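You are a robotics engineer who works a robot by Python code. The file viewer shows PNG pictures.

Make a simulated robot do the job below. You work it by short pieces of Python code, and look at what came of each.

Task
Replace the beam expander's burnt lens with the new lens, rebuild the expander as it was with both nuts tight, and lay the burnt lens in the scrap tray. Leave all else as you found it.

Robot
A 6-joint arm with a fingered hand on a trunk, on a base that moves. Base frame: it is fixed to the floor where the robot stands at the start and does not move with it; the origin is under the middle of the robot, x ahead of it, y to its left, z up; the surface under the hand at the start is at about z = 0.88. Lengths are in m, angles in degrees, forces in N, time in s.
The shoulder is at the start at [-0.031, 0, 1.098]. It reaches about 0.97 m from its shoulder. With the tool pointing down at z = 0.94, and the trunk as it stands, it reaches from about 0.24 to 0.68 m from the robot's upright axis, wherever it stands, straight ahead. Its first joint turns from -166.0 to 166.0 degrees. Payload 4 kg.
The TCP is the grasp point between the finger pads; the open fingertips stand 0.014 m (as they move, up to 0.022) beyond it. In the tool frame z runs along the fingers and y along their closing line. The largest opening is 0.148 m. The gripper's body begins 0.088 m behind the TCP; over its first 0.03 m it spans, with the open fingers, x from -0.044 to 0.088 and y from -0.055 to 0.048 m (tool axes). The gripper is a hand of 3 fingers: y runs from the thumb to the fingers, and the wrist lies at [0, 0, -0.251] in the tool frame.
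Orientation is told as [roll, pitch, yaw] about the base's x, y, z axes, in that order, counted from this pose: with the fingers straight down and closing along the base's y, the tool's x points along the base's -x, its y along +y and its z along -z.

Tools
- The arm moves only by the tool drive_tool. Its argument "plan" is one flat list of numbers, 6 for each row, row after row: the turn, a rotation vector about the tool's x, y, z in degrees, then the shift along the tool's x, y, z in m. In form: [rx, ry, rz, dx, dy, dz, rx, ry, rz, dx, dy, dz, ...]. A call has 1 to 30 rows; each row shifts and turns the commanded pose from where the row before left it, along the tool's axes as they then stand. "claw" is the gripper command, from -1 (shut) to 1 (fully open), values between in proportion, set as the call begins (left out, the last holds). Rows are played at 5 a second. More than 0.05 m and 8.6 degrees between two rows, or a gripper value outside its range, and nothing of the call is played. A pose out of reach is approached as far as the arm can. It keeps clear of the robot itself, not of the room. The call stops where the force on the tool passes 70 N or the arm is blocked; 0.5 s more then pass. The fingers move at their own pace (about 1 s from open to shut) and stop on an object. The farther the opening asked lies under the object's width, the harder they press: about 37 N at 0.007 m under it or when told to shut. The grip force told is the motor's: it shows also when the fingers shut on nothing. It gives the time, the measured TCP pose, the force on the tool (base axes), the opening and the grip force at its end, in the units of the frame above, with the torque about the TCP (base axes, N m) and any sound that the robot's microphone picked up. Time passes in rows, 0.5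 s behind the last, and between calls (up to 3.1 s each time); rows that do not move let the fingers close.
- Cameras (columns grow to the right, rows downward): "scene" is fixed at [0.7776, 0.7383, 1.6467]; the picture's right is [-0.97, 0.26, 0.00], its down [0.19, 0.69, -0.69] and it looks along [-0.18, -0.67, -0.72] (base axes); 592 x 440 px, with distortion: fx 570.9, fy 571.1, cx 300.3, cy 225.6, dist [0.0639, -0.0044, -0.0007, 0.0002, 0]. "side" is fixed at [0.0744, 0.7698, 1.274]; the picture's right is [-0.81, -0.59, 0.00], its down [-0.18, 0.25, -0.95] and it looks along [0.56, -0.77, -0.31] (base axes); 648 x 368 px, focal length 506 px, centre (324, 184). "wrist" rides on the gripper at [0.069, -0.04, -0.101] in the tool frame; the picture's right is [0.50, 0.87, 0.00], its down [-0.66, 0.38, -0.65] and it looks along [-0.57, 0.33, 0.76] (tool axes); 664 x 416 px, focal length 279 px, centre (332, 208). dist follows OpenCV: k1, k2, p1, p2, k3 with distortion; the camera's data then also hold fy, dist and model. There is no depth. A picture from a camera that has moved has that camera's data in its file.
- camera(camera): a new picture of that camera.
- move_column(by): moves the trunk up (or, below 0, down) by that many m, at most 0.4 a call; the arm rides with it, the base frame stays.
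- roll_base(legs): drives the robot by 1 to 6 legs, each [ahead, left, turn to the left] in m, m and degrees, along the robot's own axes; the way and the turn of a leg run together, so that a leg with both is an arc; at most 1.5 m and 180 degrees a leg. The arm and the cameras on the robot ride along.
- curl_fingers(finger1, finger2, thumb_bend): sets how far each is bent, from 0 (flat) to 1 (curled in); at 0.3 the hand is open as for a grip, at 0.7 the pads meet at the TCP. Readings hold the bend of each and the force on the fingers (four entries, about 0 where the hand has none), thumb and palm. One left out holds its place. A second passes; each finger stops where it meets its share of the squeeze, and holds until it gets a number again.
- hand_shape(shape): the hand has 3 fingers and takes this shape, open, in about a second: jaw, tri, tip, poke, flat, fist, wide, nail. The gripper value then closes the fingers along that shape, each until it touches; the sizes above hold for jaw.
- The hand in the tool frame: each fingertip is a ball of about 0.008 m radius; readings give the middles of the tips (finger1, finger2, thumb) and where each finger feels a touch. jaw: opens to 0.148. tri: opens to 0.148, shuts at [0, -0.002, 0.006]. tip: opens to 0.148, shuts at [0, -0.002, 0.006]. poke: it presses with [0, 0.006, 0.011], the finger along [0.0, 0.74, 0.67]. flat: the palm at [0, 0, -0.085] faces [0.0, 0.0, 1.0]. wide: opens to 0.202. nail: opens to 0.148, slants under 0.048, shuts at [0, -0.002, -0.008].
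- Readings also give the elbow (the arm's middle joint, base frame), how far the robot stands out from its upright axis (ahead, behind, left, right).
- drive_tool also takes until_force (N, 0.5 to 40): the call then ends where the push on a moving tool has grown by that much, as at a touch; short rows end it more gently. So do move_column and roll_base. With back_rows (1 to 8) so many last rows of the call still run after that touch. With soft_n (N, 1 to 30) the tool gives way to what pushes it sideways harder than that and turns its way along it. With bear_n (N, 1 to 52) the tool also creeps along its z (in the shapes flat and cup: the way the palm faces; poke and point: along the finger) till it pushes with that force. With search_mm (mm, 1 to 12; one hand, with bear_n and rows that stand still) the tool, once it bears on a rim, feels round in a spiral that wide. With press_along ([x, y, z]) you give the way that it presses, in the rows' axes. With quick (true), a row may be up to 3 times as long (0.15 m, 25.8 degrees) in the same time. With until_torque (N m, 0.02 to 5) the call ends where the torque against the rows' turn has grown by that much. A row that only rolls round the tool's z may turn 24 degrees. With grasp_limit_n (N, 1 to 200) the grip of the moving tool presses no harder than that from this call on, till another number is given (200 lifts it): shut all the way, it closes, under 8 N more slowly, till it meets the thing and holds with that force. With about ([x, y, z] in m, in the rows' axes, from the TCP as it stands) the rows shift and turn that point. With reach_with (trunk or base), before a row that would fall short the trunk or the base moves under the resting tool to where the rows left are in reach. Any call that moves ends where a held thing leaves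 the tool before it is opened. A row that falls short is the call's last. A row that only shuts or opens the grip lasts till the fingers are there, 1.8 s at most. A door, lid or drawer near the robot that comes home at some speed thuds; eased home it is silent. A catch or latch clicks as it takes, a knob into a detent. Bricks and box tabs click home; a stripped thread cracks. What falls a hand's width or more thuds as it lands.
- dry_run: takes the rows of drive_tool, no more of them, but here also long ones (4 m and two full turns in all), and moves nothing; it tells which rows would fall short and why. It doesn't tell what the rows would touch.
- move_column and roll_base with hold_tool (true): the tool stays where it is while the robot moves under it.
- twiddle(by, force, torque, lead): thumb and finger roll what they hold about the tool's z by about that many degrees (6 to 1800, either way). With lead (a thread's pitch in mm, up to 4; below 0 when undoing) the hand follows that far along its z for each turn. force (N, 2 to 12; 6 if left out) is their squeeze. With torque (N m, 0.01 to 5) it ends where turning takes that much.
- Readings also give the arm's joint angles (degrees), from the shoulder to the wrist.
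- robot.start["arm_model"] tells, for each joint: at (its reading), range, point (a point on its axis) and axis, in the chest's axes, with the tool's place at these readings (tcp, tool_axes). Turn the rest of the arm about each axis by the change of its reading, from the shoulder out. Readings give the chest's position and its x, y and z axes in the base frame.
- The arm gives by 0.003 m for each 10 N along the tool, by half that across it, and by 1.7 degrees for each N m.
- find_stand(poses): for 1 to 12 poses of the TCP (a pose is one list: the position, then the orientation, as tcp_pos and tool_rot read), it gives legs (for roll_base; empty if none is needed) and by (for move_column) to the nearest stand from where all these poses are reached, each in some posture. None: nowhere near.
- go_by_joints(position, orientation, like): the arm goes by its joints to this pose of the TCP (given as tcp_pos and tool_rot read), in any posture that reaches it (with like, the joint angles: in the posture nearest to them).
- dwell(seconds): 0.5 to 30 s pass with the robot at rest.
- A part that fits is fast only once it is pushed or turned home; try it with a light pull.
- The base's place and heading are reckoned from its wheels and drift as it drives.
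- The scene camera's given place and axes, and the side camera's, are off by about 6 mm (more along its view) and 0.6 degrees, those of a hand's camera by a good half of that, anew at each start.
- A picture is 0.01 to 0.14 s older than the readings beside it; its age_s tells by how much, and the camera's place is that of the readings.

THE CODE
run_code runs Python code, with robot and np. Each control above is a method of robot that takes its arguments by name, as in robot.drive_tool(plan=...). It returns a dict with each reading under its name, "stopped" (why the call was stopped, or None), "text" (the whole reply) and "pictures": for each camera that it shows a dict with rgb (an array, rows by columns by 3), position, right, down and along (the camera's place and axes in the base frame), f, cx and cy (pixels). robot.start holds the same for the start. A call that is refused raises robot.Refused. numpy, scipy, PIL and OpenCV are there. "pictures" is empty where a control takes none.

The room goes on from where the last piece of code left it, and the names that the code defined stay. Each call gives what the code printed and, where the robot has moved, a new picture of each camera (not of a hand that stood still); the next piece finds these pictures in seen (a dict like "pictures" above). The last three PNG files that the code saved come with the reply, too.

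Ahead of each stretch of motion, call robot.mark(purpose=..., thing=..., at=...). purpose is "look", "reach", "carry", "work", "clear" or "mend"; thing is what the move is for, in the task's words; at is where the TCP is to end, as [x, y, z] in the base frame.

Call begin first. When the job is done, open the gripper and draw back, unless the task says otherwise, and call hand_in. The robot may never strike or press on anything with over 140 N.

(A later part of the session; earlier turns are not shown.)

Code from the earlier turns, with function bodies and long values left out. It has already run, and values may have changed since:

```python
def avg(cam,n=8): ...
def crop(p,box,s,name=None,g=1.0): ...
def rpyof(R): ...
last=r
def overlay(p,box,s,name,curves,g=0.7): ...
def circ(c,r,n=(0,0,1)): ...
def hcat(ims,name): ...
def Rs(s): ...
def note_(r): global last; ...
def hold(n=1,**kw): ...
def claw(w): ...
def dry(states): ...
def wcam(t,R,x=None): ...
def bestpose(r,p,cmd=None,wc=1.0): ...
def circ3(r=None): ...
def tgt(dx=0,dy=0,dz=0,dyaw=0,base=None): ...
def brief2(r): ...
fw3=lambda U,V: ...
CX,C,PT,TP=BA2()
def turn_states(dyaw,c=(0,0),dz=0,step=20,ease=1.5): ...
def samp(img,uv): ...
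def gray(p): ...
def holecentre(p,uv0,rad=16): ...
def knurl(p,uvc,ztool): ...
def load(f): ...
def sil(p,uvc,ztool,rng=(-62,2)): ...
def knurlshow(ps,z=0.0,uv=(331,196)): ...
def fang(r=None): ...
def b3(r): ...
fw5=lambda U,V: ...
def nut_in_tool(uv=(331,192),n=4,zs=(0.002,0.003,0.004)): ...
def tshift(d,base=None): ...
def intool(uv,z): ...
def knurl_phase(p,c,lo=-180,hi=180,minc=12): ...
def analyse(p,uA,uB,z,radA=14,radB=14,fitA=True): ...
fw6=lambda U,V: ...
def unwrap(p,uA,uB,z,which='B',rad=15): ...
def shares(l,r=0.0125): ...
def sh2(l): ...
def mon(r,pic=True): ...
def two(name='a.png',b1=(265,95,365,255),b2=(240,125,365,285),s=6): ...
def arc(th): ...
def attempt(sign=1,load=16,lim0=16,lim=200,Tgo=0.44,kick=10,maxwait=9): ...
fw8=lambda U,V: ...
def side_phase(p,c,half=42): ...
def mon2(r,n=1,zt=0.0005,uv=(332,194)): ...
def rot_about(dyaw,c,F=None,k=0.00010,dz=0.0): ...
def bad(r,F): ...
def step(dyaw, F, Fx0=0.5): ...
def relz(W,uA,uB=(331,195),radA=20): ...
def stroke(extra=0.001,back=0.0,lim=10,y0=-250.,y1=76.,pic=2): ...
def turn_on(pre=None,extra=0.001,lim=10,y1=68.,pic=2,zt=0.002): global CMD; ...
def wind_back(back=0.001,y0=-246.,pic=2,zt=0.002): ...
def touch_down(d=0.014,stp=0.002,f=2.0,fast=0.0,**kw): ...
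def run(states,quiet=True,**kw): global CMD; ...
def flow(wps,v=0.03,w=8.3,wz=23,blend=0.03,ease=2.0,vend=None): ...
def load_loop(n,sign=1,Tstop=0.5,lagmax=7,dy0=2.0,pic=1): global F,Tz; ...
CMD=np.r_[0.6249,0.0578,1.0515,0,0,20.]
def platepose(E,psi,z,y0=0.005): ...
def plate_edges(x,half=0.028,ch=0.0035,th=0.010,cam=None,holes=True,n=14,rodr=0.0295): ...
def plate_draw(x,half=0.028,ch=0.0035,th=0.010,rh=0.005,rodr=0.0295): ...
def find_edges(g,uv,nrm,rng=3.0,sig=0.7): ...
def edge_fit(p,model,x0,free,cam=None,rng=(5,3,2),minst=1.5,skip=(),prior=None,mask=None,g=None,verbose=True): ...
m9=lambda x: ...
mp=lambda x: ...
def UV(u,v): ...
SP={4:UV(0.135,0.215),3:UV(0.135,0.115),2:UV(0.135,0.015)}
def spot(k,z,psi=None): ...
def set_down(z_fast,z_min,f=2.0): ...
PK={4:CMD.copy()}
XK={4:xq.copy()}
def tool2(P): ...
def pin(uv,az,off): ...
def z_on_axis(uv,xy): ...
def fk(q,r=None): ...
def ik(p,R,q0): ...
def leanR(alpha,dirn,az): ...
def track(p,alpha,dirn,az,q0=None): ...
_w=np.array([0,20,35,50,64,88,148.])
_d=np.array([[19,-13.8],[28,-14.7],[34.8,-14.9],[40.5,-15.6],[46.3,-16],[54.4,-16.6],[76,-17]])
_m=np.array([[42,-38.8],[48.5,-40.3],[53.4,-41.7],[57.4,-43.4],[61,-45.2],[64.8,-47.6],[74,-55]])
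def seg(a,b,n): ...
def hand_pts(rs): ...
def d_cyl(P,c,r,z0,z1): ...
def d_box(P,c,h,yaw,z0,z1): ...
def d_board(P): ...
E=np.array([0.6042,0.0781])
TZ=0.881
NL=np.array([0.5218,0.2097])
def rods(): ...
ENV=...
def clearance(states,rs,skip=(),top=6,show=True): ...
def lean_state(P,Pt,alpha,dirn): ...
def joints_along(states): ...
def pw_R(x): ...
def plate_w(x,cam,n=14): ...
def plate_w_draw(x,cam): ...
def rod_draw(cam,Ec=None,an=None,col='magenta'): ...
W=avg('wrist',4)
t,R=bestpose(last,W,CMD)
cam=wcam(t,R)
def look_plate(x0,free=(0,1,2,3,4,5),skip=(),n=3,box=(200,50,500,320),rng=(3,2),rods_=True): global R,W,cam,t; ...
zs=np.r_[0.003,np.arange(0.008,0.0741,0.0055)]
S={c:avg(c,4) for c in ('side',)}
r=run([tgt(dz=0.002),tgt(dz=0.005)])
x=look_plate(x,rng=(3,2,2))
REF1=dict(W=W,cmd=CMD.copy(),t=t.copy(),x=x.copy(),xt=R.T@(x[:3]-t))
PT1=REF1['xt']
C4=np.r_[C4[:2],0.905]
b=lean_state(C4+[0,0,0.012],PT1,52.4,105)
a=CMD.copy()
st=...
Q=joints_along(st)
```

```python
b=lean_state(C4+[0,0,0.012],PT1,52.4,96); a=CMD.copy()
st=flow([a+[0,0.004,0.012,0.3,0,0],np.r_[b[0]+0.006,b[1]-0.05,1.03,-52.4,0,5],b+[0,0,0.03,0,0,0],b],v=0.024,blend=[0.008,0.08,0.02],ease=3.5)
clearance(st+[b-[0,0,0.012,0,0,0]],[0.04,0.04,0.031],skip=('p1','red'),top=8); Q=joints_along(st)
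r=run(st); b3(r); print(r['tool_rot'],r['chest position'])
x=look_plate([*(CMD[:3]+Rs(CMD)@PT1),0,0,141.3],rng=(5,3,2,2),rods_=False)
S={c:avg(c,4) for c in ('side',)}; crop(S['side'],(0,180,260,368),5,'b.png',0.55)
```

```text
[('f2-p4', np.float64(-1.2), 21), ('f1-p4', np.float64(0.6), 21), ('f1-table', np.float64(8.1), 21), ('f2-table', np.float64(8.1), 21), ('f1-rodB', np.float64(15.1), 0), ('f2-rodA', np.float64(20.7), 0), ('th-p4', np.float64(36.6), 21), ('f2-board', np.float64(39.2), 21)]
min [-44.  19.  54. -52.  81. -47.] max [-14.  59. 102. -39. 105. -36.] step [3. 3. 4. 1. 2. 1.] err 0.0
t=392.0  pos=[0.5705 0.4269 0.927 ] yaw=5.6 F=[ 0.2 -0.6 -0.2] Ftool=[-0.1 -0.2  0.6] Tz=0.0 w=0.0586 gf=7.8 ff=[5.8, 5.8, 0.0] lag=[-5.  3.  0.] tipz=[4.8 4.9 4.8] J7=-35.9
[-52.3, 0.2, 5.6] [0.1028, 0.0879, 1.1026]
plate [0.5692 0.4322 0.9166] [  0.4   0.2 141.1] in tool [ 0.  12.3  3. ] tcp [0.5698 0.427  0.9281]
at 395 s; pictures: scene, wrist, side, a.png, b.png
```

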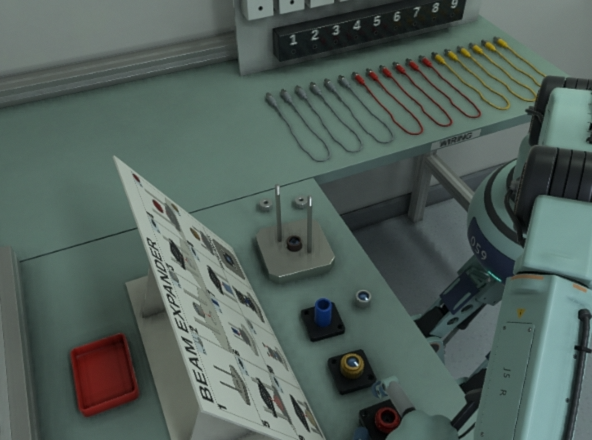

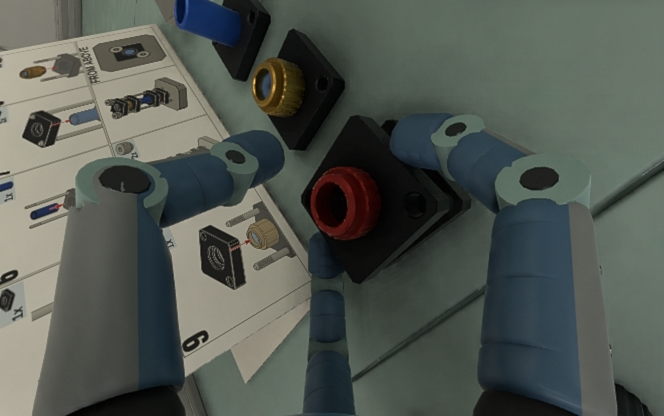

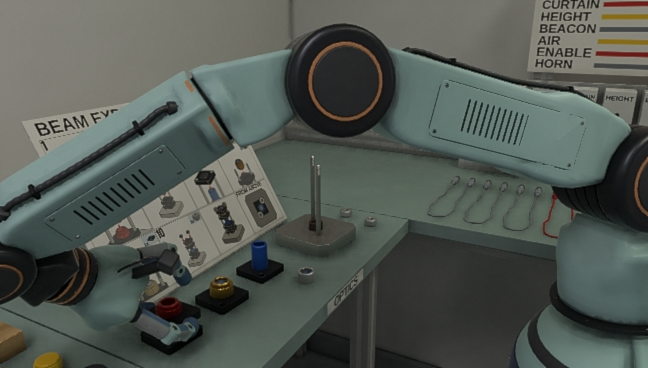

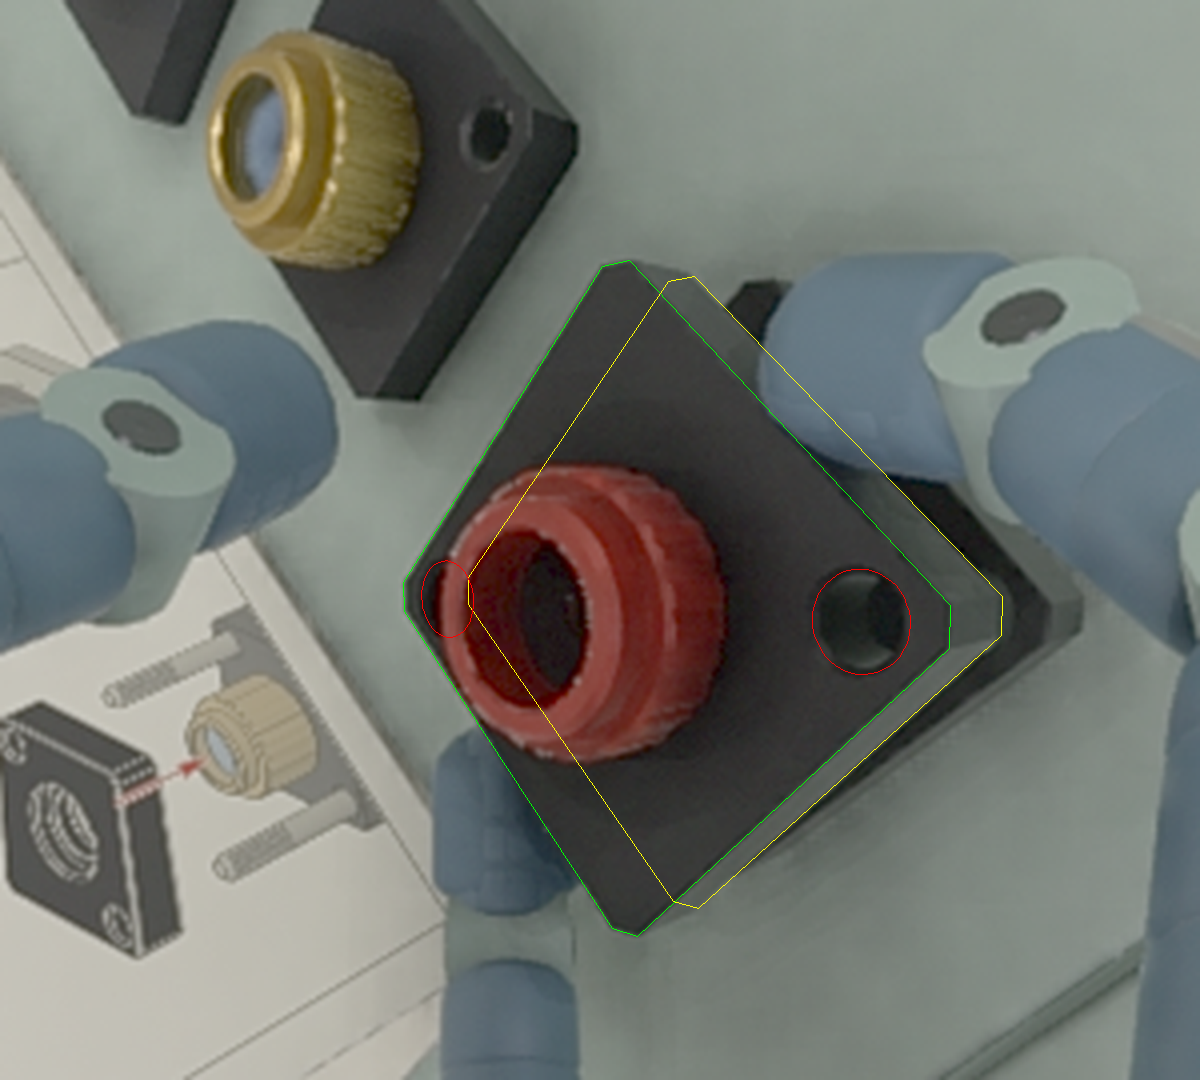

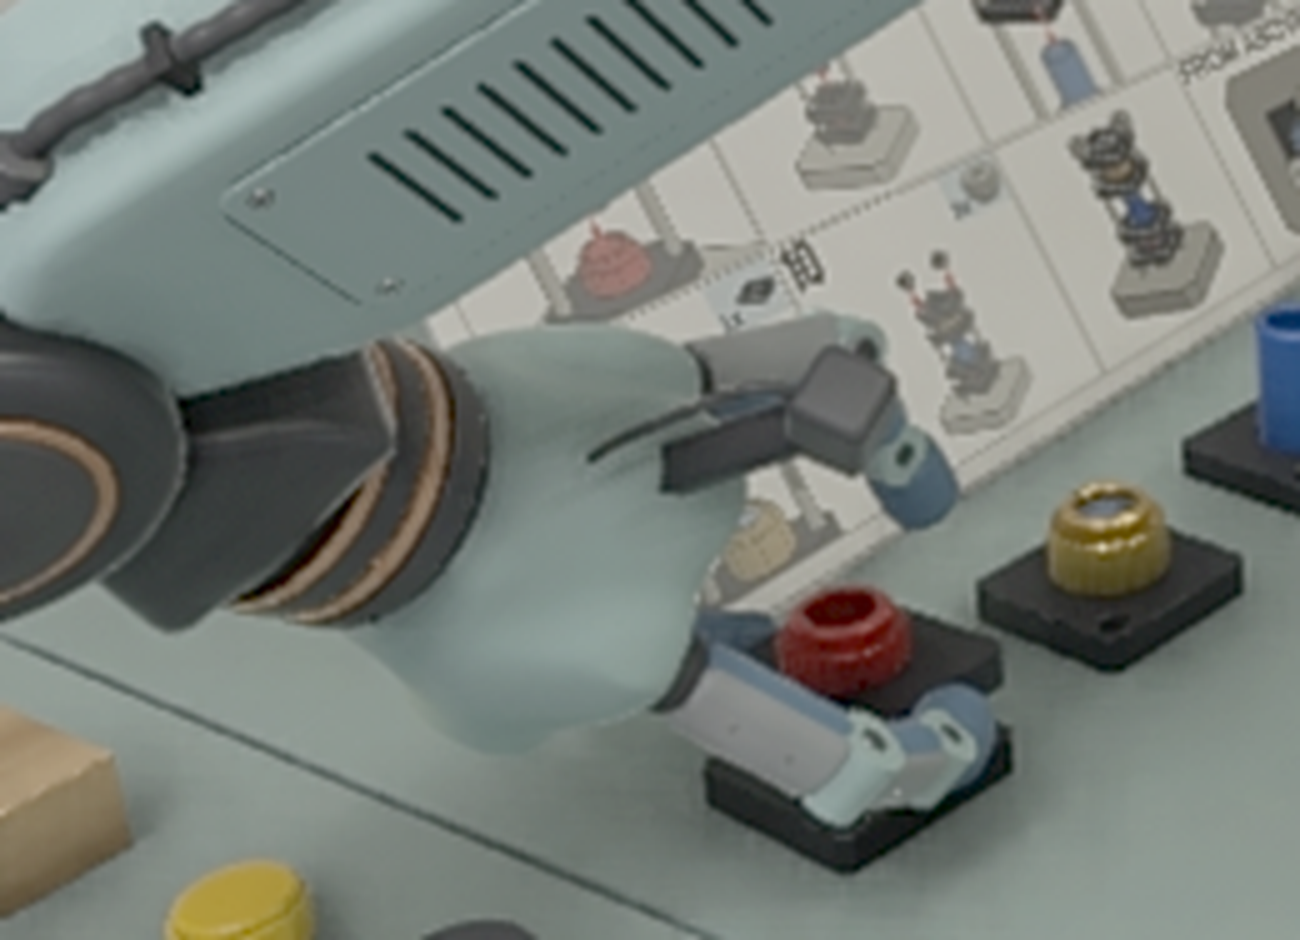

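```python
r=touch_down(0.018,f=1.8,fast=0.004); b3(r)
x=look_plate([*(CMD[:3]+Rs(CMD)@PT1),0,0,141.3],rng=(5,3,2,2),rods_=False)
if r['stopped'] and x[2]<0.9085:
    PK[1]=CMD.copy()
    robot.mark(purpose="clear",thing="first plate with the red cell",at=[float(CMD[0]),float(CMD[1]),0.97])
    r=hold(2,claw=claw(0.080)); b3(r)
    x=look_plate(x,free=(0,1,2,5),rng=(5,3,2,2),rods_=False); XK[1]=x.copy()
```

```text
resynced [  0.5686   0.4266   0.9134 -52.4      0.       6.    ]
t=399.1 stopped in row 8: the force on the tool changed by as much as was asked; the commanded pose now lies on the row's line, as far along as the tool got pos=[0.569  0.4274 0.9134] yaw=5.6 F=[0.1 0.2 0.2] Ftool=[-0.1 -0.  -0.3] Tz=0.0 w=0.0585 gf=8.1 ff=[6.3, 6.3, 0.0] lag=[-6.  7.  0.] tipz=[5.2 5.3 4.8] J7=-35.2
plate [0.5689 0.4322 0.9038] [  0.1  -0.2 141.2] in tool [-0.1 10.8  2.4] tcp [0.5692 0.4275 0.9138]
t=400.7  pos=[0.569  0.4273 0.9134] yaw=5.6 F=[-0.2  0.2  0. ] Ftool=[ 0.2  0.1 -0.2] Tz=-0.02 w=0.0803 gf=0.1 ff=[0.1, 0.0, 0.0] lag=[ 0. -0.  0.] tipz=[5.4 6.  6.1] J7=-35.2
plate [0.5689 0.4321 0.9037] [  0.1  -0.2 141.2] in tool [-0.2 10.8  2.4] tcp [0.5693 0.4274 0.9138]
at 401 s; pictures: scene, wrist, side, a.png
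```

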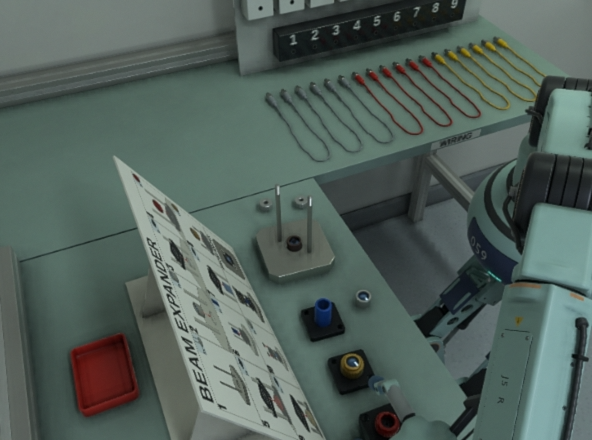

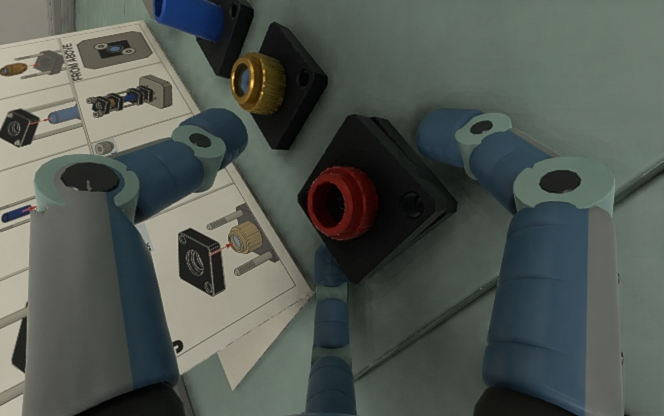

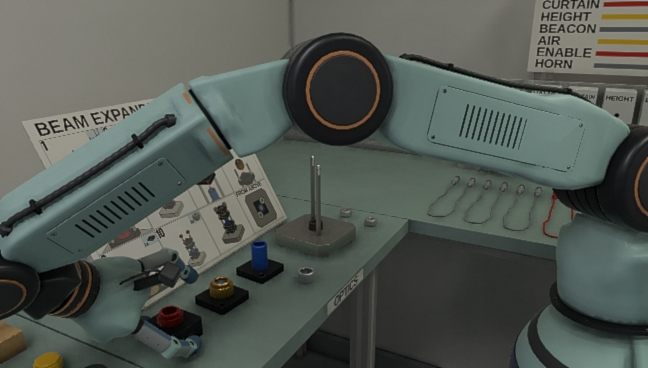

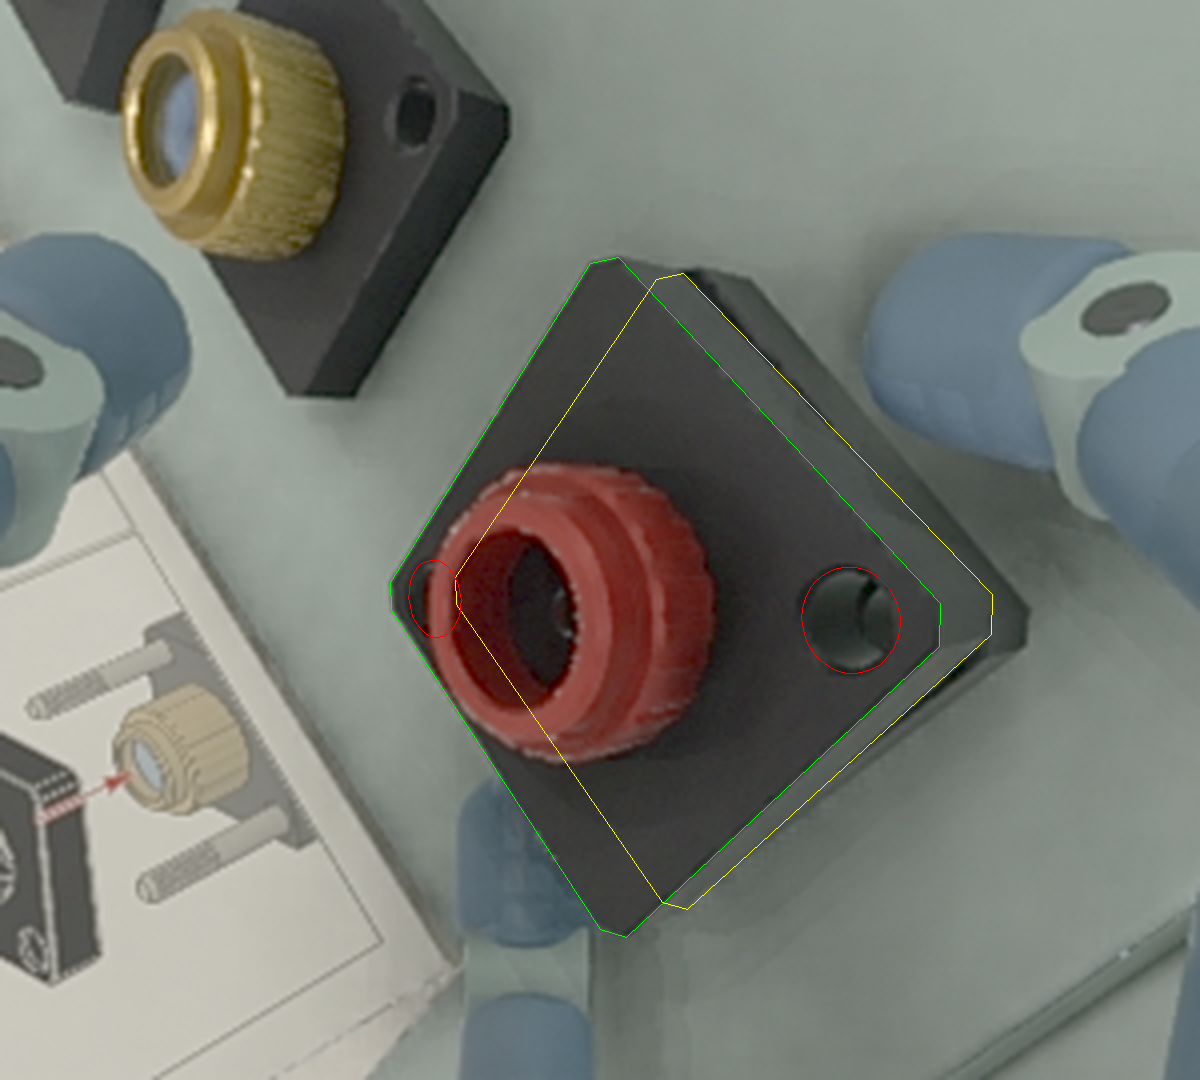

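```python
S={c:avg(c,10) for c in ('scene','side')}; SBURNT=S
def cyl_draw(cam,c,r,z0,z1,col='lime'): return [(cam,circ([c[0],c[1],z0],r),col),(cam,circ([c[0],c[1],z1],r),col)]
ims=[]
for nm,cm,bx in (('side',C['sd'],(298,208,334,244)),('scene',C['sc'],(276,226,312,262))):
    ims.append(overlay(S[nm],bx,18,None,cyl_draw(cm,E,0.0123,0.904,0.917),0.55))
hcat(ims,'a.png'); ims=[]
for nm,cm,bx in (('side',C['sd'],(288,257,324,293)),('scene',C['sc'],(345,280,381,316))):
    ims.append(overlay(S[nm],bx,18,None,cyl_draw(cm,NL,0.0123,0.881,0.898),0.55))
hcat(ims,'b.png')
```

```text
at 401 s; pictures: a.png, b.png
```

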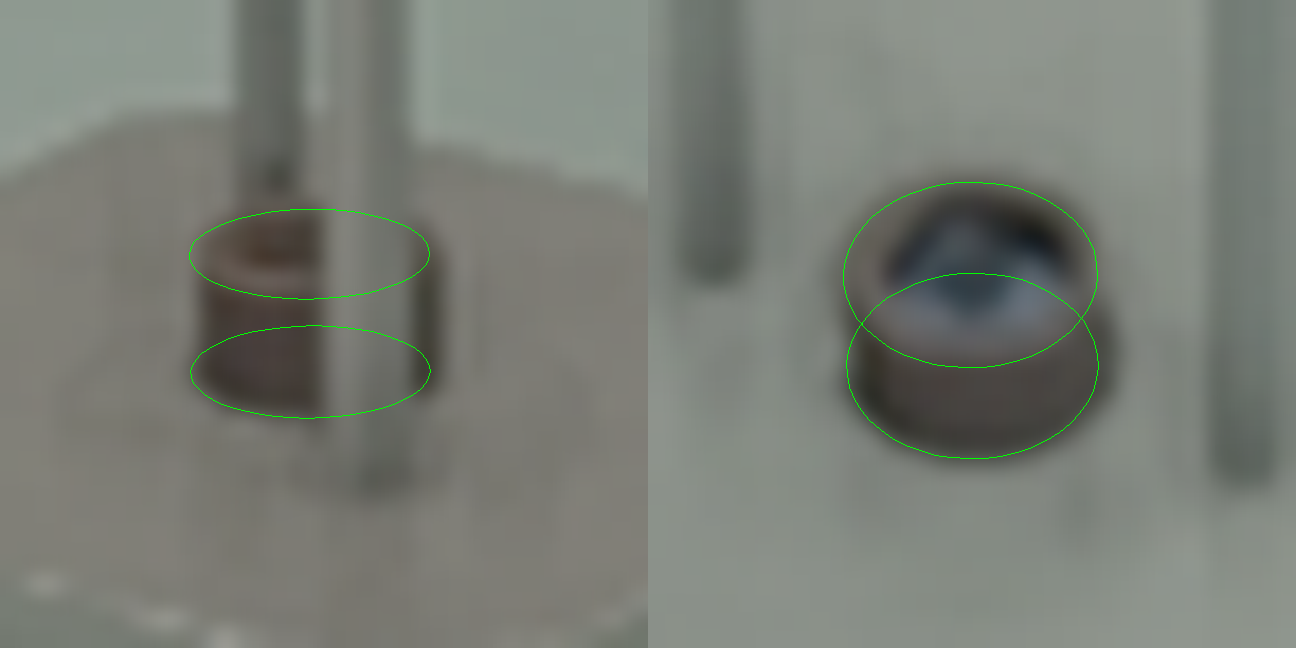

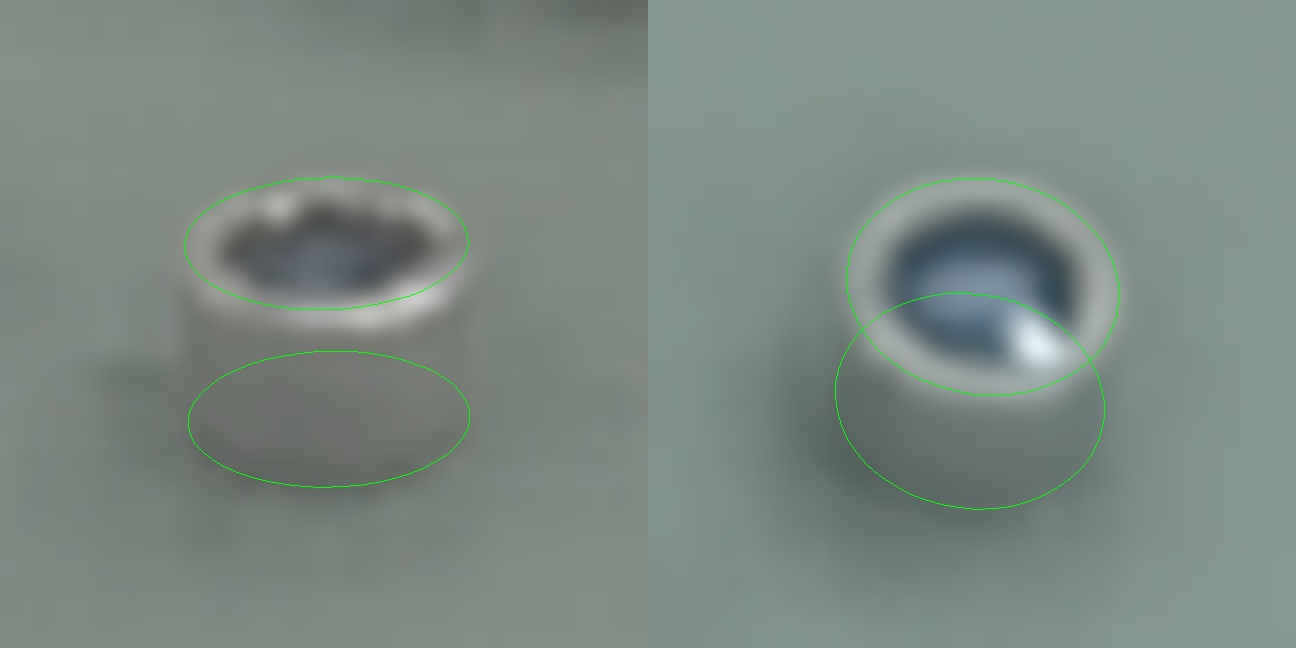

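```python
def hand_pts(rs,dy=0.0):
    out={}
    for nm,az,r_ in zip(('f1','f2','th'),(30,150,-90),rs):
        w=2*(r_*1000-8); e=np.array([np.cos(np.radians(az)),np.sin(np.radians(az)),0]); ez=np.array([0,0,1.])
        J=[(35,-88),[np.interp(w,_w,_m[:,k]) for k in (0,1)],[np.interp(w,_w,_d[:,k]) for k in (0,1)],(r_*1000,6)]
        J=[(e*a+ez*b)/1000 for a,b in J]
        out[nm]=(np.vstack([seg(J[0],J[1],14),seg(J[1],J[2],10),seg(J[2],J[3],8)]),np.r_[np.full(14,0.0095),np.linspace(0.0095,0.009,10),np.linspace(0.009,0.008,8)])
    out.update(_BODY); return out
g_=np.array([[x_,y_,z_] for x_ in np.linspace(-.044,.044,23) for y_ in np.linspace(-.048,.048,25) for z_ in np.linspace(-.136,-.085,7) if abs(x_)>.043 or abs(y_)>.047 or z_>-.086])
_BODY={'palm':(g_,np.zeros(len(g_))),'cam':(seg(np.array([0.035,-0.02,-0.108]),np.array([0.076,-0.044,-0.108]),5),np.array([.007,.007,.007,.007,.021])),'wrist':(seg(np.array([0,0,-0.15]),np.array([0,0,-0.251]),6),np.array([.035,.035,.035,.04,.045,.055]))}
del ENV['p1'],ENV['red']
ENV['p1']=lambda P:d_box(P,SP[4],0.028,6,TZ,TZ+0.024); ENV['red']=lambda P:d_cyl(P,SP[4],0.0165,TZ,TZ+0.042)
def pinch_state(P,ra,rb,alpha,dirn):
    """f1 at ra, f2 at rb; their line is level, its middle at P, the hand leaning by alpha toward dirn"""
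    a=np.array([ra*0.866,ra*0.5,0.006]); b=np.array([-rb*0.866,rb*0.5,0.006]); u=(a-b)/np.linalg.norm(a-b); az=90+np.degrees(np.arctan2(u[1],u[0]))
    R=leanR(alpha,dirn,az); return np.r_[np.array(P)-R@((a+b)/2),rpyof(R)]
def other(ra,d=0.0395): return -ra/2+np.sqrt(d*d-0.75*ra*ra)
def rodclear(s,rs):
    H=hand_pts(rs); R=Rs(s); o={}
    for nm in ('f1','f2','th','palm','cam'):
        Q=s[:3]+H[nm][0]@R.T
        for en in ('rodA','rodB'): o[nm+en[-1]]=(ENV[en](Q)-H[nm][1]).min()
    return o
for ra in (0.0228,0.026,0.029,0.032):
    rb=other(ra); best=[]
    for al in (50,52,54,56,58,60):
        for dn in np.arange(95,140,1.0):
            s=pinch_state([*E,0.9135],ra,rb,al,dn); rt=0.02
            o=rodclear(s,[ra,rb,rt]); o2=rodclear(s,[ra+0.004,rb+0.004,rt+0.006]); o={k:min(o[k],o2[k]) for k in o}
            best.append((min(o.values()),al,dn,{k:round(v*1000,1) for k,v in o.items() if v<0.008}))
    best.sort(key=lambda b:-b[0]); print(ra,round(rb,4)); [print('   ',b) for b in best[:3]]
```

```text
0.0228 0.0228
    (np.float64(0.0012344616021535935), 54, np.float64(107.0), {'f1B': np.float64(1.4), 'thA': np.float64(3.0), 'thB': np.float64(1.2)})
    (np.float64(0.0011925123355172595), 52, np.float64(107.0), {'f1B': np.float64(1.5), 'thA': np.float64(2.8), 'thB': np.float64(1.2), 'palmB': np.float64(6.2)})
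    (np.float64(0.0011808954627563883), 56, np.float64(107.0), {'f1B': np.float64(1.3), 'thA': np.float64(3.2), 'thB': np.float64(1.2)})
0.026 0.0195
    (np.float64(-0.00044693758859403084), 60, np.float64(104.0), {'f1B': np.float64(-0.2), 'thA': np.float64(-0.4)})
    (np.float64(-0.0006715639668366281), 60, np.float64(105.0), {'f1B': np.float64(0.3), 'thA': np.float64(-0.7)})
    (np.float64(-0.000679635618333254), 58, np.float64(103.0), {'f1B': np.float64(-0.6), 'thA': np.float64(-0.7)})
0.029 0.016
    (np.float64(0.002880273772427236), 60, np.float64(134.0), {'thA': np.float64(2.9), 'thB': np.float64(2.9)})
    (np.float64(0.00252055731288465), 60, np.float64(133.0), {'thA': np.float64(2.5), 'thB': np.float64(3.4)})
    (np.float64(0.002394661361523628), 60, np.float64(135.0), {'thA': np.float64(3.2), 'thB': np.float64(2.4)})
0.032 0.0121
    (np.float64(0.008937803530853035), 60, np.float64(137.0), {})
    (np.float64(0.008828778316895866), 60, np.float64(136.0), {})
    (np.float64(0.008686356543018074), 58, np.float64(137.0), {})
at 401 s; pictures: none, as the robot has not moved
```

```python
AZ={'f1':30,'f2':150,'th':-90}
def tip(nm,r_): return np.array([r_*np.cos(np.radians(AZ[nm])),r_*np.sin(np.radians(AZ[nm])),0.006])
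def pinch2(P,na,ra,nb,rb,alpha,dirn):
    a,b=tip(na,ra),tip(nb,rb); u=(a-b)/np.linalg.norm(a-b); n=np.array([-u[1],u[0],0]); m=(a+b)/2
    if n@m<0: n=-n
    R=leanR(alpha,dirn,np.degrees(np.arctan2(n[1],n[0]))); return np.r_[np.array(P)-R@m,rpyof(R)]
def rsof(na,ra,nb,rb,rc): d={k:rc for k in AZ}; d[na]=ra; d[nb]=rb; return [d['f1'],d['f2'],d['th']]
for na,nb in (('f1','f2'),('f2','f1'),('f2','th'),('f1','th')):
  for ra in (0.030,0.033):
    rb=other(ra); best=[]
    for al in (54,56,58,60,62):
        for dn in np.arange(116,146,3.0):
          for rc in (0.02,0.04,0.06):
            s=pinch2([*E,0.9135],na,ra,nb,rb,al,dn)
            o=rodclear(s,rsof(na,ra,nb,rb,rc)); o2=rodclear(s,rsof(na,ra+0.004,nb,rb+0.005,rc)); o={k:min(o[k],o2[k]) for k in o}
            best.append((min(min(o.values()),0.008)-al*1e-5-abs(dn-116)*1e-5,al,dn,rc))
    best.sort(key=lambda b:-b[0]); _,al,dn,rc=best[0]; s=pinch2([*E,0.9135],na,ra,nb,rb,al,dn)
    print(na,nb,ra,round(rb,4),al,dn,rc,s.round(3)); clearance([s],rsof(na,ra,nb,rb,rc),top=6); clearance([s],rsof(na,ra+0.004,nb,rb+0.005,rc),top=4)
    q0=np.array([-14,25,0,125,-90,55,-20.]); q,e=ik(s[:3],Rs(s),q0); q2,e2=ik(s[:3]+[0,0,0.135],Rs(s),q); print('   ',q.round(0),round(e,1),q2.round(0))
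```

```text
f1 f2 0.03 0.0148 62 134.0 0.06 [  0.61    0.085   0.925 -61.547   9.811  49.276]
[('f1-base', np.float64(1.5), 0), ('f2-base', np.float64(1.5), 0), ('th-rodA', np.float64(6.4), 0), ('th-rodB', np.float64(7.7), 0), ('f1-rodB', np.float64(14.3), 0), ('f2-rodB', np.float64(17.3), 0)]
[('f2-base', np.float64(-1.4), 0), ('f1-base', np.float64(0.4), 0), ('th-rodA', np.float64(6.4), 0), ('th-rodB', np.float64(7.7), 0)]
    [ -16.   28.    0.  132. -104.   61.  -24.] 0.0 [-17.   7.   0. 131. -90.  59. -49.]
f1 f2 0.033 0.0108 58 122.0 0.06 [  0.614   0.085   0.923 -56.928  13.808  40.834]
[('f1-base', np.float64(1.5), 0), ('f2-base', np.float64(1.5), 0), ('f1-rodB', np.float64(8.2), 0), ('th-rodA', np.float64(9.1), 0), ('palm-rodB', np.float64(11.3), 0), ('f2-rodA', np.float64(18.4), 0)]
[('f2-base', np.float64(-1.6), 0), ('f1-base', np.float64(0.7), 0), ('th-rodA', np.float64(9.1), 0), ('f1-rodB', np.float64(11.0), 0)]
    [-16.  29.   0. 123. -86.  60. -39.] 0.0 [-17.  11.   0. 122. -75.  64. -60.]
f2 f1 0.03 0.0148 62 140.0 0.06 [  0.598   0.072   0.925 -61.547  -9.811  44.724]
[('f1-base', np.float64(1.5), 0), ('f2-base', np.float64(1.5), 0), ('th-rodA', np.float64(6.8), 0), ('th-rodB', np.float64(7.3), 0), ('f2-rodB', np.float64(14.7), 0), ('f1-rodB', np.float64(16.9), 0)]
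[('f1-base', np.float64(-1.4), 0), ('f2-base', np.float64(0.4), 0), ('th-rodA', np.float64(6.8), 0), ('th-rodB', np.float64(7.3), 0)]
    [ -14.   26.    0.  139. -115.   61.    4.] 0.0 [-14.   3.   0. 138. -99.  54. -24.]
f2 f1 0.033 0.0108 56 128.0 0.06 [  0.594   0.071   0.923 -54.896 -13.492  28.686]
[('f1-base', np.float64(1.5), 0), ('f2-base', np.float64(1.5), 0), ('th-rodB', np.float64(8.4), 0), ('palm-rodB', np.float64(9.1), 0), ('f1-rodB', np.float64(10.7), 0), ('f2-rodB', np.float64(20.2), 0)]
[('f1-base', np.float64(-1.5), 0), ('f2-base', np.float64(0.7), 0), ('th-rodB', np.float64(8.4), 0), ('palm-rodB', np.float64(9.1), 0)]
    [-14.  25.   0. 132. -95.  56.  -2.] 0.0 [-15.   5.   0. 129. -80.  57. -28.]
f2 th 0.03 0.0148 62 134.0 0.06 [   0.61     0.085    0.925   51.048   41.688 -164.264]
[('f2-base', np.float64(1.5), 0), ('th-base', np.float64(1.5), 0), ('f1-rodA', np.float64(6.4), 0), ('f1-rodB', np.float64(7.7), 0), ('palm-rodB', np.float64(12.8), 0), ('f2-rodB', np.float64(14.3), 0)]
[('th-base', np.float64(-1.4), 0), ('f2-base', np.float64(0.4), 0), ('f1-rodA', np.float64(6.4), 0), ('f1-rodB', np.float64(7.7), 0)]
    [ -16.   28.    0.  132. -104.   61. -144.] 0.0 [ -17.    7.    0.  131.  -90.   59. -169.]
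f2 th 0.033 0.0108 56 122.0 0.06 [   0.614    0.085    0.923   47.008   34.91  -176.081]
[('f2-base', np.float64(1.5), 0), ('th-base', np.float64(1.5), 0), ('f2-rodB', np.float64(8.4), 0), ('f1-rodA', np.float64(9.1), 0), ('palm-rodB', np.float64(10.7), 0), ('th-rodA', np.float64(18.4), 0)]
[('th-base', np.float64(-1.5), 0), ('f2-base', np.float64(0.7), 0), ('f1-rodA', np.float64(9.1), 0), ('palm-rodB', np.float64(10.7), 0)]
    [ -16.   28.    0.  123.  -85.   58. -160.] 0.0 [ -17.   11.    0.  121.  -73.   62. -183.]
f1 th 0.03 0.0148 62 140.0 0.06 [   0.598    0.072    0.925   51.048  -41.688 -101.736]
[('cam-table', np.float64(-2.5), 0), ('f1-base', np.float64(1.5), 0), ('th-base', np.float64(1.5), 0), ('f2-rodA', np.float64(6.8), 0), ('f2-rodB', np.float64(7.3), 0), ('cam-newlens', np.float64(7.9), 0)]
[('cam-table', np.float64(-2.5), 0), ('th-base', np.float64(-1.4), 0), ('f1-base', np.float64(0.4), 0), ('f2-rodA', np.float64(6.8), 0)]
    [ -14.   26.    0.  139. -115.   61.  124.] 0.0 [-14.   3.   0. 138. -99.  54.  96.]
f1 th 0.033 0.0108 60 125.0 0.06 [   0.593    0.072    0.923   51.411  -36.714 -119.496]
[('cam-newlens', np.float64(-12.1), 0), ('f1-base', np.float64(1.5), 0), ('th-base', np.float64(1.5), 0), ('cam-table', np.float64(2.2), 0), ('f2-rodB', np.float64(8.2), 0), ('th-rodB', np.float64(9.1), 0)]
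[('cam-newlens', np.float64(-12.1), 0), ('th-base', np.float64(-1.6), 0), ('f1-base', np.float64(0.7), 0), ('cam-table', np.float64(2.2), 0)]
    [-16.  28.   0. 130. -93.  61. 121.] 0.0 [-17.   8.   0. 129. -80.  63.  97.]
at 401 s; pictures: none, as the robot has not moved
```

```python
for ra in (0.0228,0.0245,0.026,0.0275,0.029):
    rb=other(ra); best=[]
    for al in (52,54,56,58):
        for dn in np.arange(100,140,1.0):
          for rc in (0.009,0.013):
            s=pinch2([*E,0.9138],'f1',ra,'f2',rb,al,dn)
            o=rodclear(s,[ra,rb,rc]); o2=rodclear(s,[ra+0.0035,rb+0.0035,rc]); o={k:min(o[k],o2[k]) for k in o}
            best.append((min(o.values())-al*1e-5,al,dn,rc))
    best.sort(key=lambda b:-b[0]); _,al,dn,rc=best[0]; s=pinch2([*E,0.9138],'f1',ra,'f2',rb,al,dn)
    print(ra,round(rb,4),al,dn,rc,s.round(3),'thumb tip',(s[:3]+Rs(s)@tip('th',rc)-[*E,0.9178]).round(4)); clearance([s],[ra,rb,rc],top=6); clearance([s],[ra+0.0035,rb+0.0035,rc],top=4)
```

```text
0.0228 0.0228 56 107.0 0.013 [  0.605   0.077   0.927 -56.     -0.006  16.996] thumb tip [ 0.004  -0.0131  0.0162]
[('th-rodB', np.float64(1.2), 0), ('f1-rodB', np.float64(1.3), 0), ('f1-base', np.float64(1.8), 0), ('f2-base', np.float64(1.8), 0), ('th-rodA', np.float64(6.6), 0), ('palm-rodB', np.float64(13.3), 0)]
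[('f1-base', np.float64(0.3), 0), ('f2-base', np.float64(0.3), 0), ('th-rodB', np.float64(1.2), 0), ('f1-rodB', np.float64(3.5), 0)]
0.0245 0.0211 54 111.0 0.013 [  0.607   0.077   0.926 -53.974   2.014  22.464] thumb tip [ 0.0075 -0.0124  0.0157]
[('f1-base', np.float64(1.8), 0), ('f2-base', np.float64(1.8), 0), ('th-rodB', np.float64(3.2), 0), ('f1-rodB', np.float64(3.5), 0), ('th-rodA', np.float64(3.6), 0), ('palm-rodB', np.float64(8.4), 0)]
[('f2-base', np.float64(0.3), 0), ('f1-base', np.float64(0.5), 0), ('th-rodB', np.float64(3.2), 0), ('th-rodA', np.float64(3.6), 0)]
0.026 0.0195 56 114.0 0.009 [  0.608   0.079   0.926 -55.908   3.939  26.662] thumb tip [ 0.0087 -0.0084  0.0126]
[('f1-base', np.float64(1.8), 0), ('f2-base', np.float64(1.8), 0), ('th-rodA', np.float64(4.9), 0), ('f1-rodB', np.float64(5.0), 0), ('th-rodB', np.float64(5.1), 0), ('palm-rodB', np.float64(11.0), 0)]
[('f2-base', np.float64(0.1), 0), ('f1-base', np.float64(0.6), 0), ('th-rodA', np.float64(4.9), 0), ('th-rodB', np.float64(5.1), 0)]
0.0275 0.0178 58 120.0 0.009 [  0.609   0.08    0.926 -57.803   6.     33.766] thumb tip [ 0.011  -0.0057  0.0127]
[('f1-base', np.float64(1.8), 0), ('f2-base', np.float64(1.8), 0), ('th-rodA', np.float64(5.4), 0), ('th-rodB', np.float64(5.6), 0), ('f1-rodB', np.float64(7.8), 0), ('palm-rodB', np.float64(13.3), 0)]
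[('f2-base', np.float64(0.0), 0), ('f1-base', np.float64(0.6), 0), ('th-rodA', np.float64(5.4), 0), ('th-rodB', np.float64(5.6), 0)]
0.029 0.016 58 125.0 0.009 [  0.61    0.082   0.926 -57.645   8.03   40.057] thumb tip [ 0.0131 -0.0032  0.0121]
[('f2-base', np.float64(1.8), 0), ('f1-base', np.float64(1.8), 0), ('th-rodA', np.float64(6.4), 0), ('th-rodB', np.float64(6.7), 0), ('f1-rodB', np.float64(10.2), 0), ('palm-rodB', np.float64(12.4), 0)]
[('f2-base', np.float64(-0.1), 0), ('f1-base', np.float64(0.8), 0), ('th-rodA', np.float64(6.4), 0), ('th-rodB', np.float64(6.7), 0)]
at 401 s; pictures: none, as the robot has not moved
```

```python
RA,RB,RT,LA,LD=0.026,0.0195,0.009,56.,114.
def bend(r_): return float(round(0.7-(r_*1000-8)/185,4))
PL=(tip('f1',RA)+tip('f2',RB))/2
def lens_state(P,dirn=None): return pinch2(P,'f1',RA,'f2',RB,LA,LD if dirn is None else dirn)
gL=lens_state([*E,0.9138]); hL=gL+[0,0,0.142,0,0,0]
robot.mark(purpose="reach",thing="burnt lens",at=[float(v) for v in gL[:3]])
a=CMD.copy()
st=flow([a+[0,0.002,0.075,0,0,0],np.r_[0.595,0.24,1.075,-55,3,20],hL+[0,0,0.012,0,0,0],hL],v=0.03,blend=[0.04,0.06,0.01],ease=3)
clearance(st[2:],[0.048]*3); joints_along(st)
r=run(st); b3(r); print(r['tool_rot'])
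r=robot.curl_fingers(finger1=bend(RA+0.004),finger2=bend(RB+0.004),thumb_bend=bend(RT)); note_(r); print(r['text'])
```

```text
[('f1-rodB', np.float64(21.4), 12), ('f2-red', np.float64(22.1), 0), ('f1-red', np.float64(23.5), 0), ('f2-p1', np.float64(29.8), 0), ('f1-p1', np.float64(30.5), 0), ('f2-rodA', np.float64(36.5), 15)]
min [-44.  11.  54. -67.  68. -53.] max [-16.  60. 117. -39. 105. -35.] step [3. 5. 7. 3. 4. 2.] err 0.0
t=404.7  pos=[0.6076 0.0794 1.069 ] yaw=26.3 F=[-0.5 -0.7  0.5] Ftool=[ 0.8 -0.6  0.1] Tz=-0.02 w=0.0803 gf=0.1 ff=[0.0, 0.0, 0.1] lag=[ 0. -0.  0.] tipz=[5.4 6.  6.1] J7=-52.6
[-55.9, 4.2, 26.3]
time: 405.9
tcp_pos: [0.6076, 0.0796, 1.0692]
tool_rot: [-55.9, 4.2, 26.3]
force: [0.3, 0.2, 0.4]
mean force: [-0.07, -0.02, -0.17]
torque: [0.01, -0.02, -0.01]
width: 0.0411
gripper_force: 0.0
shape: fingers
bend: [0.57, 0.56, 0.61]
finger forces: [0.1, 0.0, 0.0, 0.0, 0.0, 0.1]
fingertips: [[0.0278, 0.0161, 0.0062], [-0.0292, 0.0158, 0.007], [0.0, -0.0332, 0.0098]]
joint angles: [-16.4, 12.0, 0.0, 116.1, -66.3, 68.5, -52.6]
elbow: [0.2873, 0.1494, 1.4332]
trunk travel left (down, up): [-0.25, 0.067]
robot x, y, heading: [0.1627, 0.097, 8.6]
stands out: [0.486, 0.293, 0.343, 0.26]
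chest position: [0.1027, 0.0879, 1.1026]
chest axes: [[0.9769, 0.1482, -0.1542], [-0.15, 0.9887, 0.0], [0.1524, 0.0231, 0.988]]
at 406 s; pictures: scene, wrist, side
```

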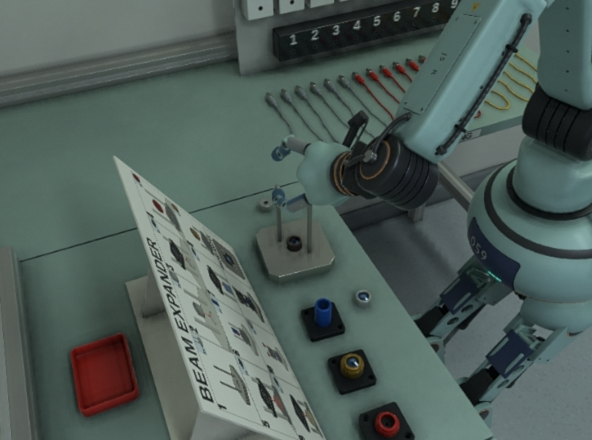

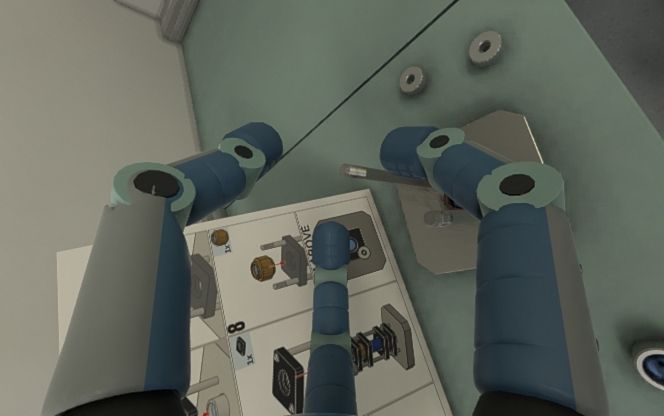

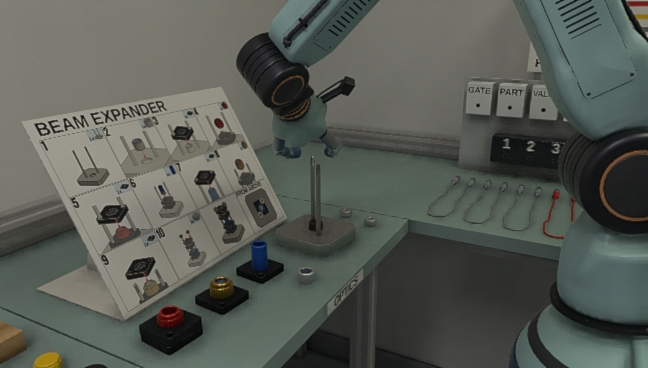

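```python
r=robot.dwell(seconds=1.5); note_(r); print(r['bend'],r['fingertips'],r['shape'],r['gripper_force']); mon2(r,0)
```

```text
[0.58, 0.61, 0.69] [[0.0249, 0.0152, 0.0061], [-0.0226, 0.013, 0.0057], [0.0005, -0.0103, 0.006]] fingers 0.1
t=407.4  yaw=26.3 T=-0.01 F=[-0.1 -0.1  0. ] f=[0. 0. 0.] w=21.2 gf=0.1 lag=[1. 0. 3.] r=[29.2 26.1 10.3] z=[6.1 5.7 6. ]
at 407 s; pictures: scene, wrist, side
```

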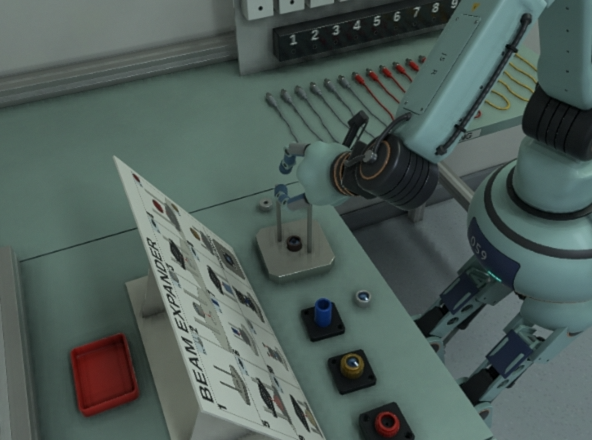

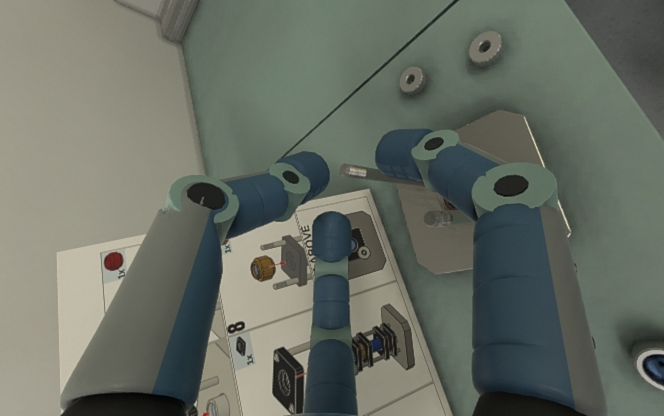

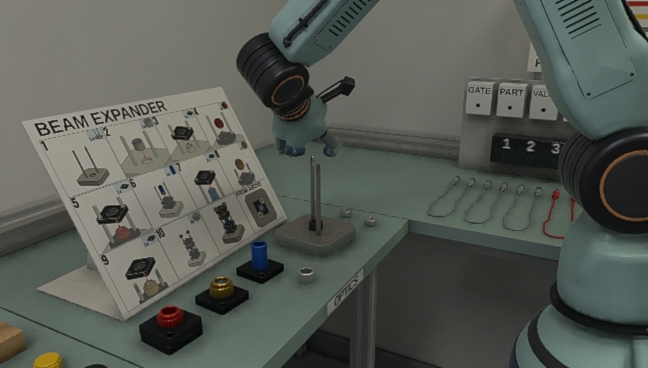

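```python
def tips_draw(cam,t,R,r=None):
    out=[]
    for p in (r or last)['fingertips']:
        c=t+R@np.array(p); out.append((cam,circ(c,0.008,c-cam['position']),'orange'))
    return out
def look(n=3,box=(220,60,520,300),extra=lambda cam:[],name='a.png',s=4):
    global W,t,R,cam
    W=avg('wrist',n); t,R=bestpose(last,W,CMD); cam=wcam(t,R); overlay(W,box,s,name,extra(cam)+tips_draw(cam,t,R),0.55)
look(extra=lambda cam:rod_draw(cam),name='b.png')
rs=np.hypot(*np.array(last['fingertips'])[:,:2].T); clearance([gL+[0,0,z,0,0,0] for z in np.arange(0.015,0.14,0.01)],rs)
st=[tgt(dz=-z) for z in np.r_[0.004,np.arange(0.01,0.1241,0.006)]]
r=run(st,until_force=3); b3(r); print(r['shape'],r['finger forces'])
look(extra=lambda cam:rod_draw(cam)+cyl_draw(cam,E,0.0123,0.904,0.9178)); print(t+R@PL)
```

```text
[('th-rodA', np.float64(4.2), 0), ('th-rodB', np.float64(5.1), 0), ('f1-rodB', np.float64(6.7), 0), ('palm-rodB', np.float64(11.0), 0), ('f2-base', np.float64(13.7), 0), ('f1-base', np.float64(15.7), 0)]
t=412.9  pos=[0.6052 0.0787 0.9445] yaw=26.3 F=[ 0.3 -0.2 -0.4] Ftool=[-0.2  0.1  0.5] Tz=-0.05 w=0.0212 gf=0.0 ff=[0.0, 0.0, 0.0] lag=[1. 0. 3.] tipz=[6.1 5.7 6. ] J7=-33.8
fingers [0.0, 0.0, 0.0, 0.0, 0.0, 0.0]
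[0.6027 0.0785 0.9322]
at 413 s; pictures: scene, wrist, side, b.png, a.png
```

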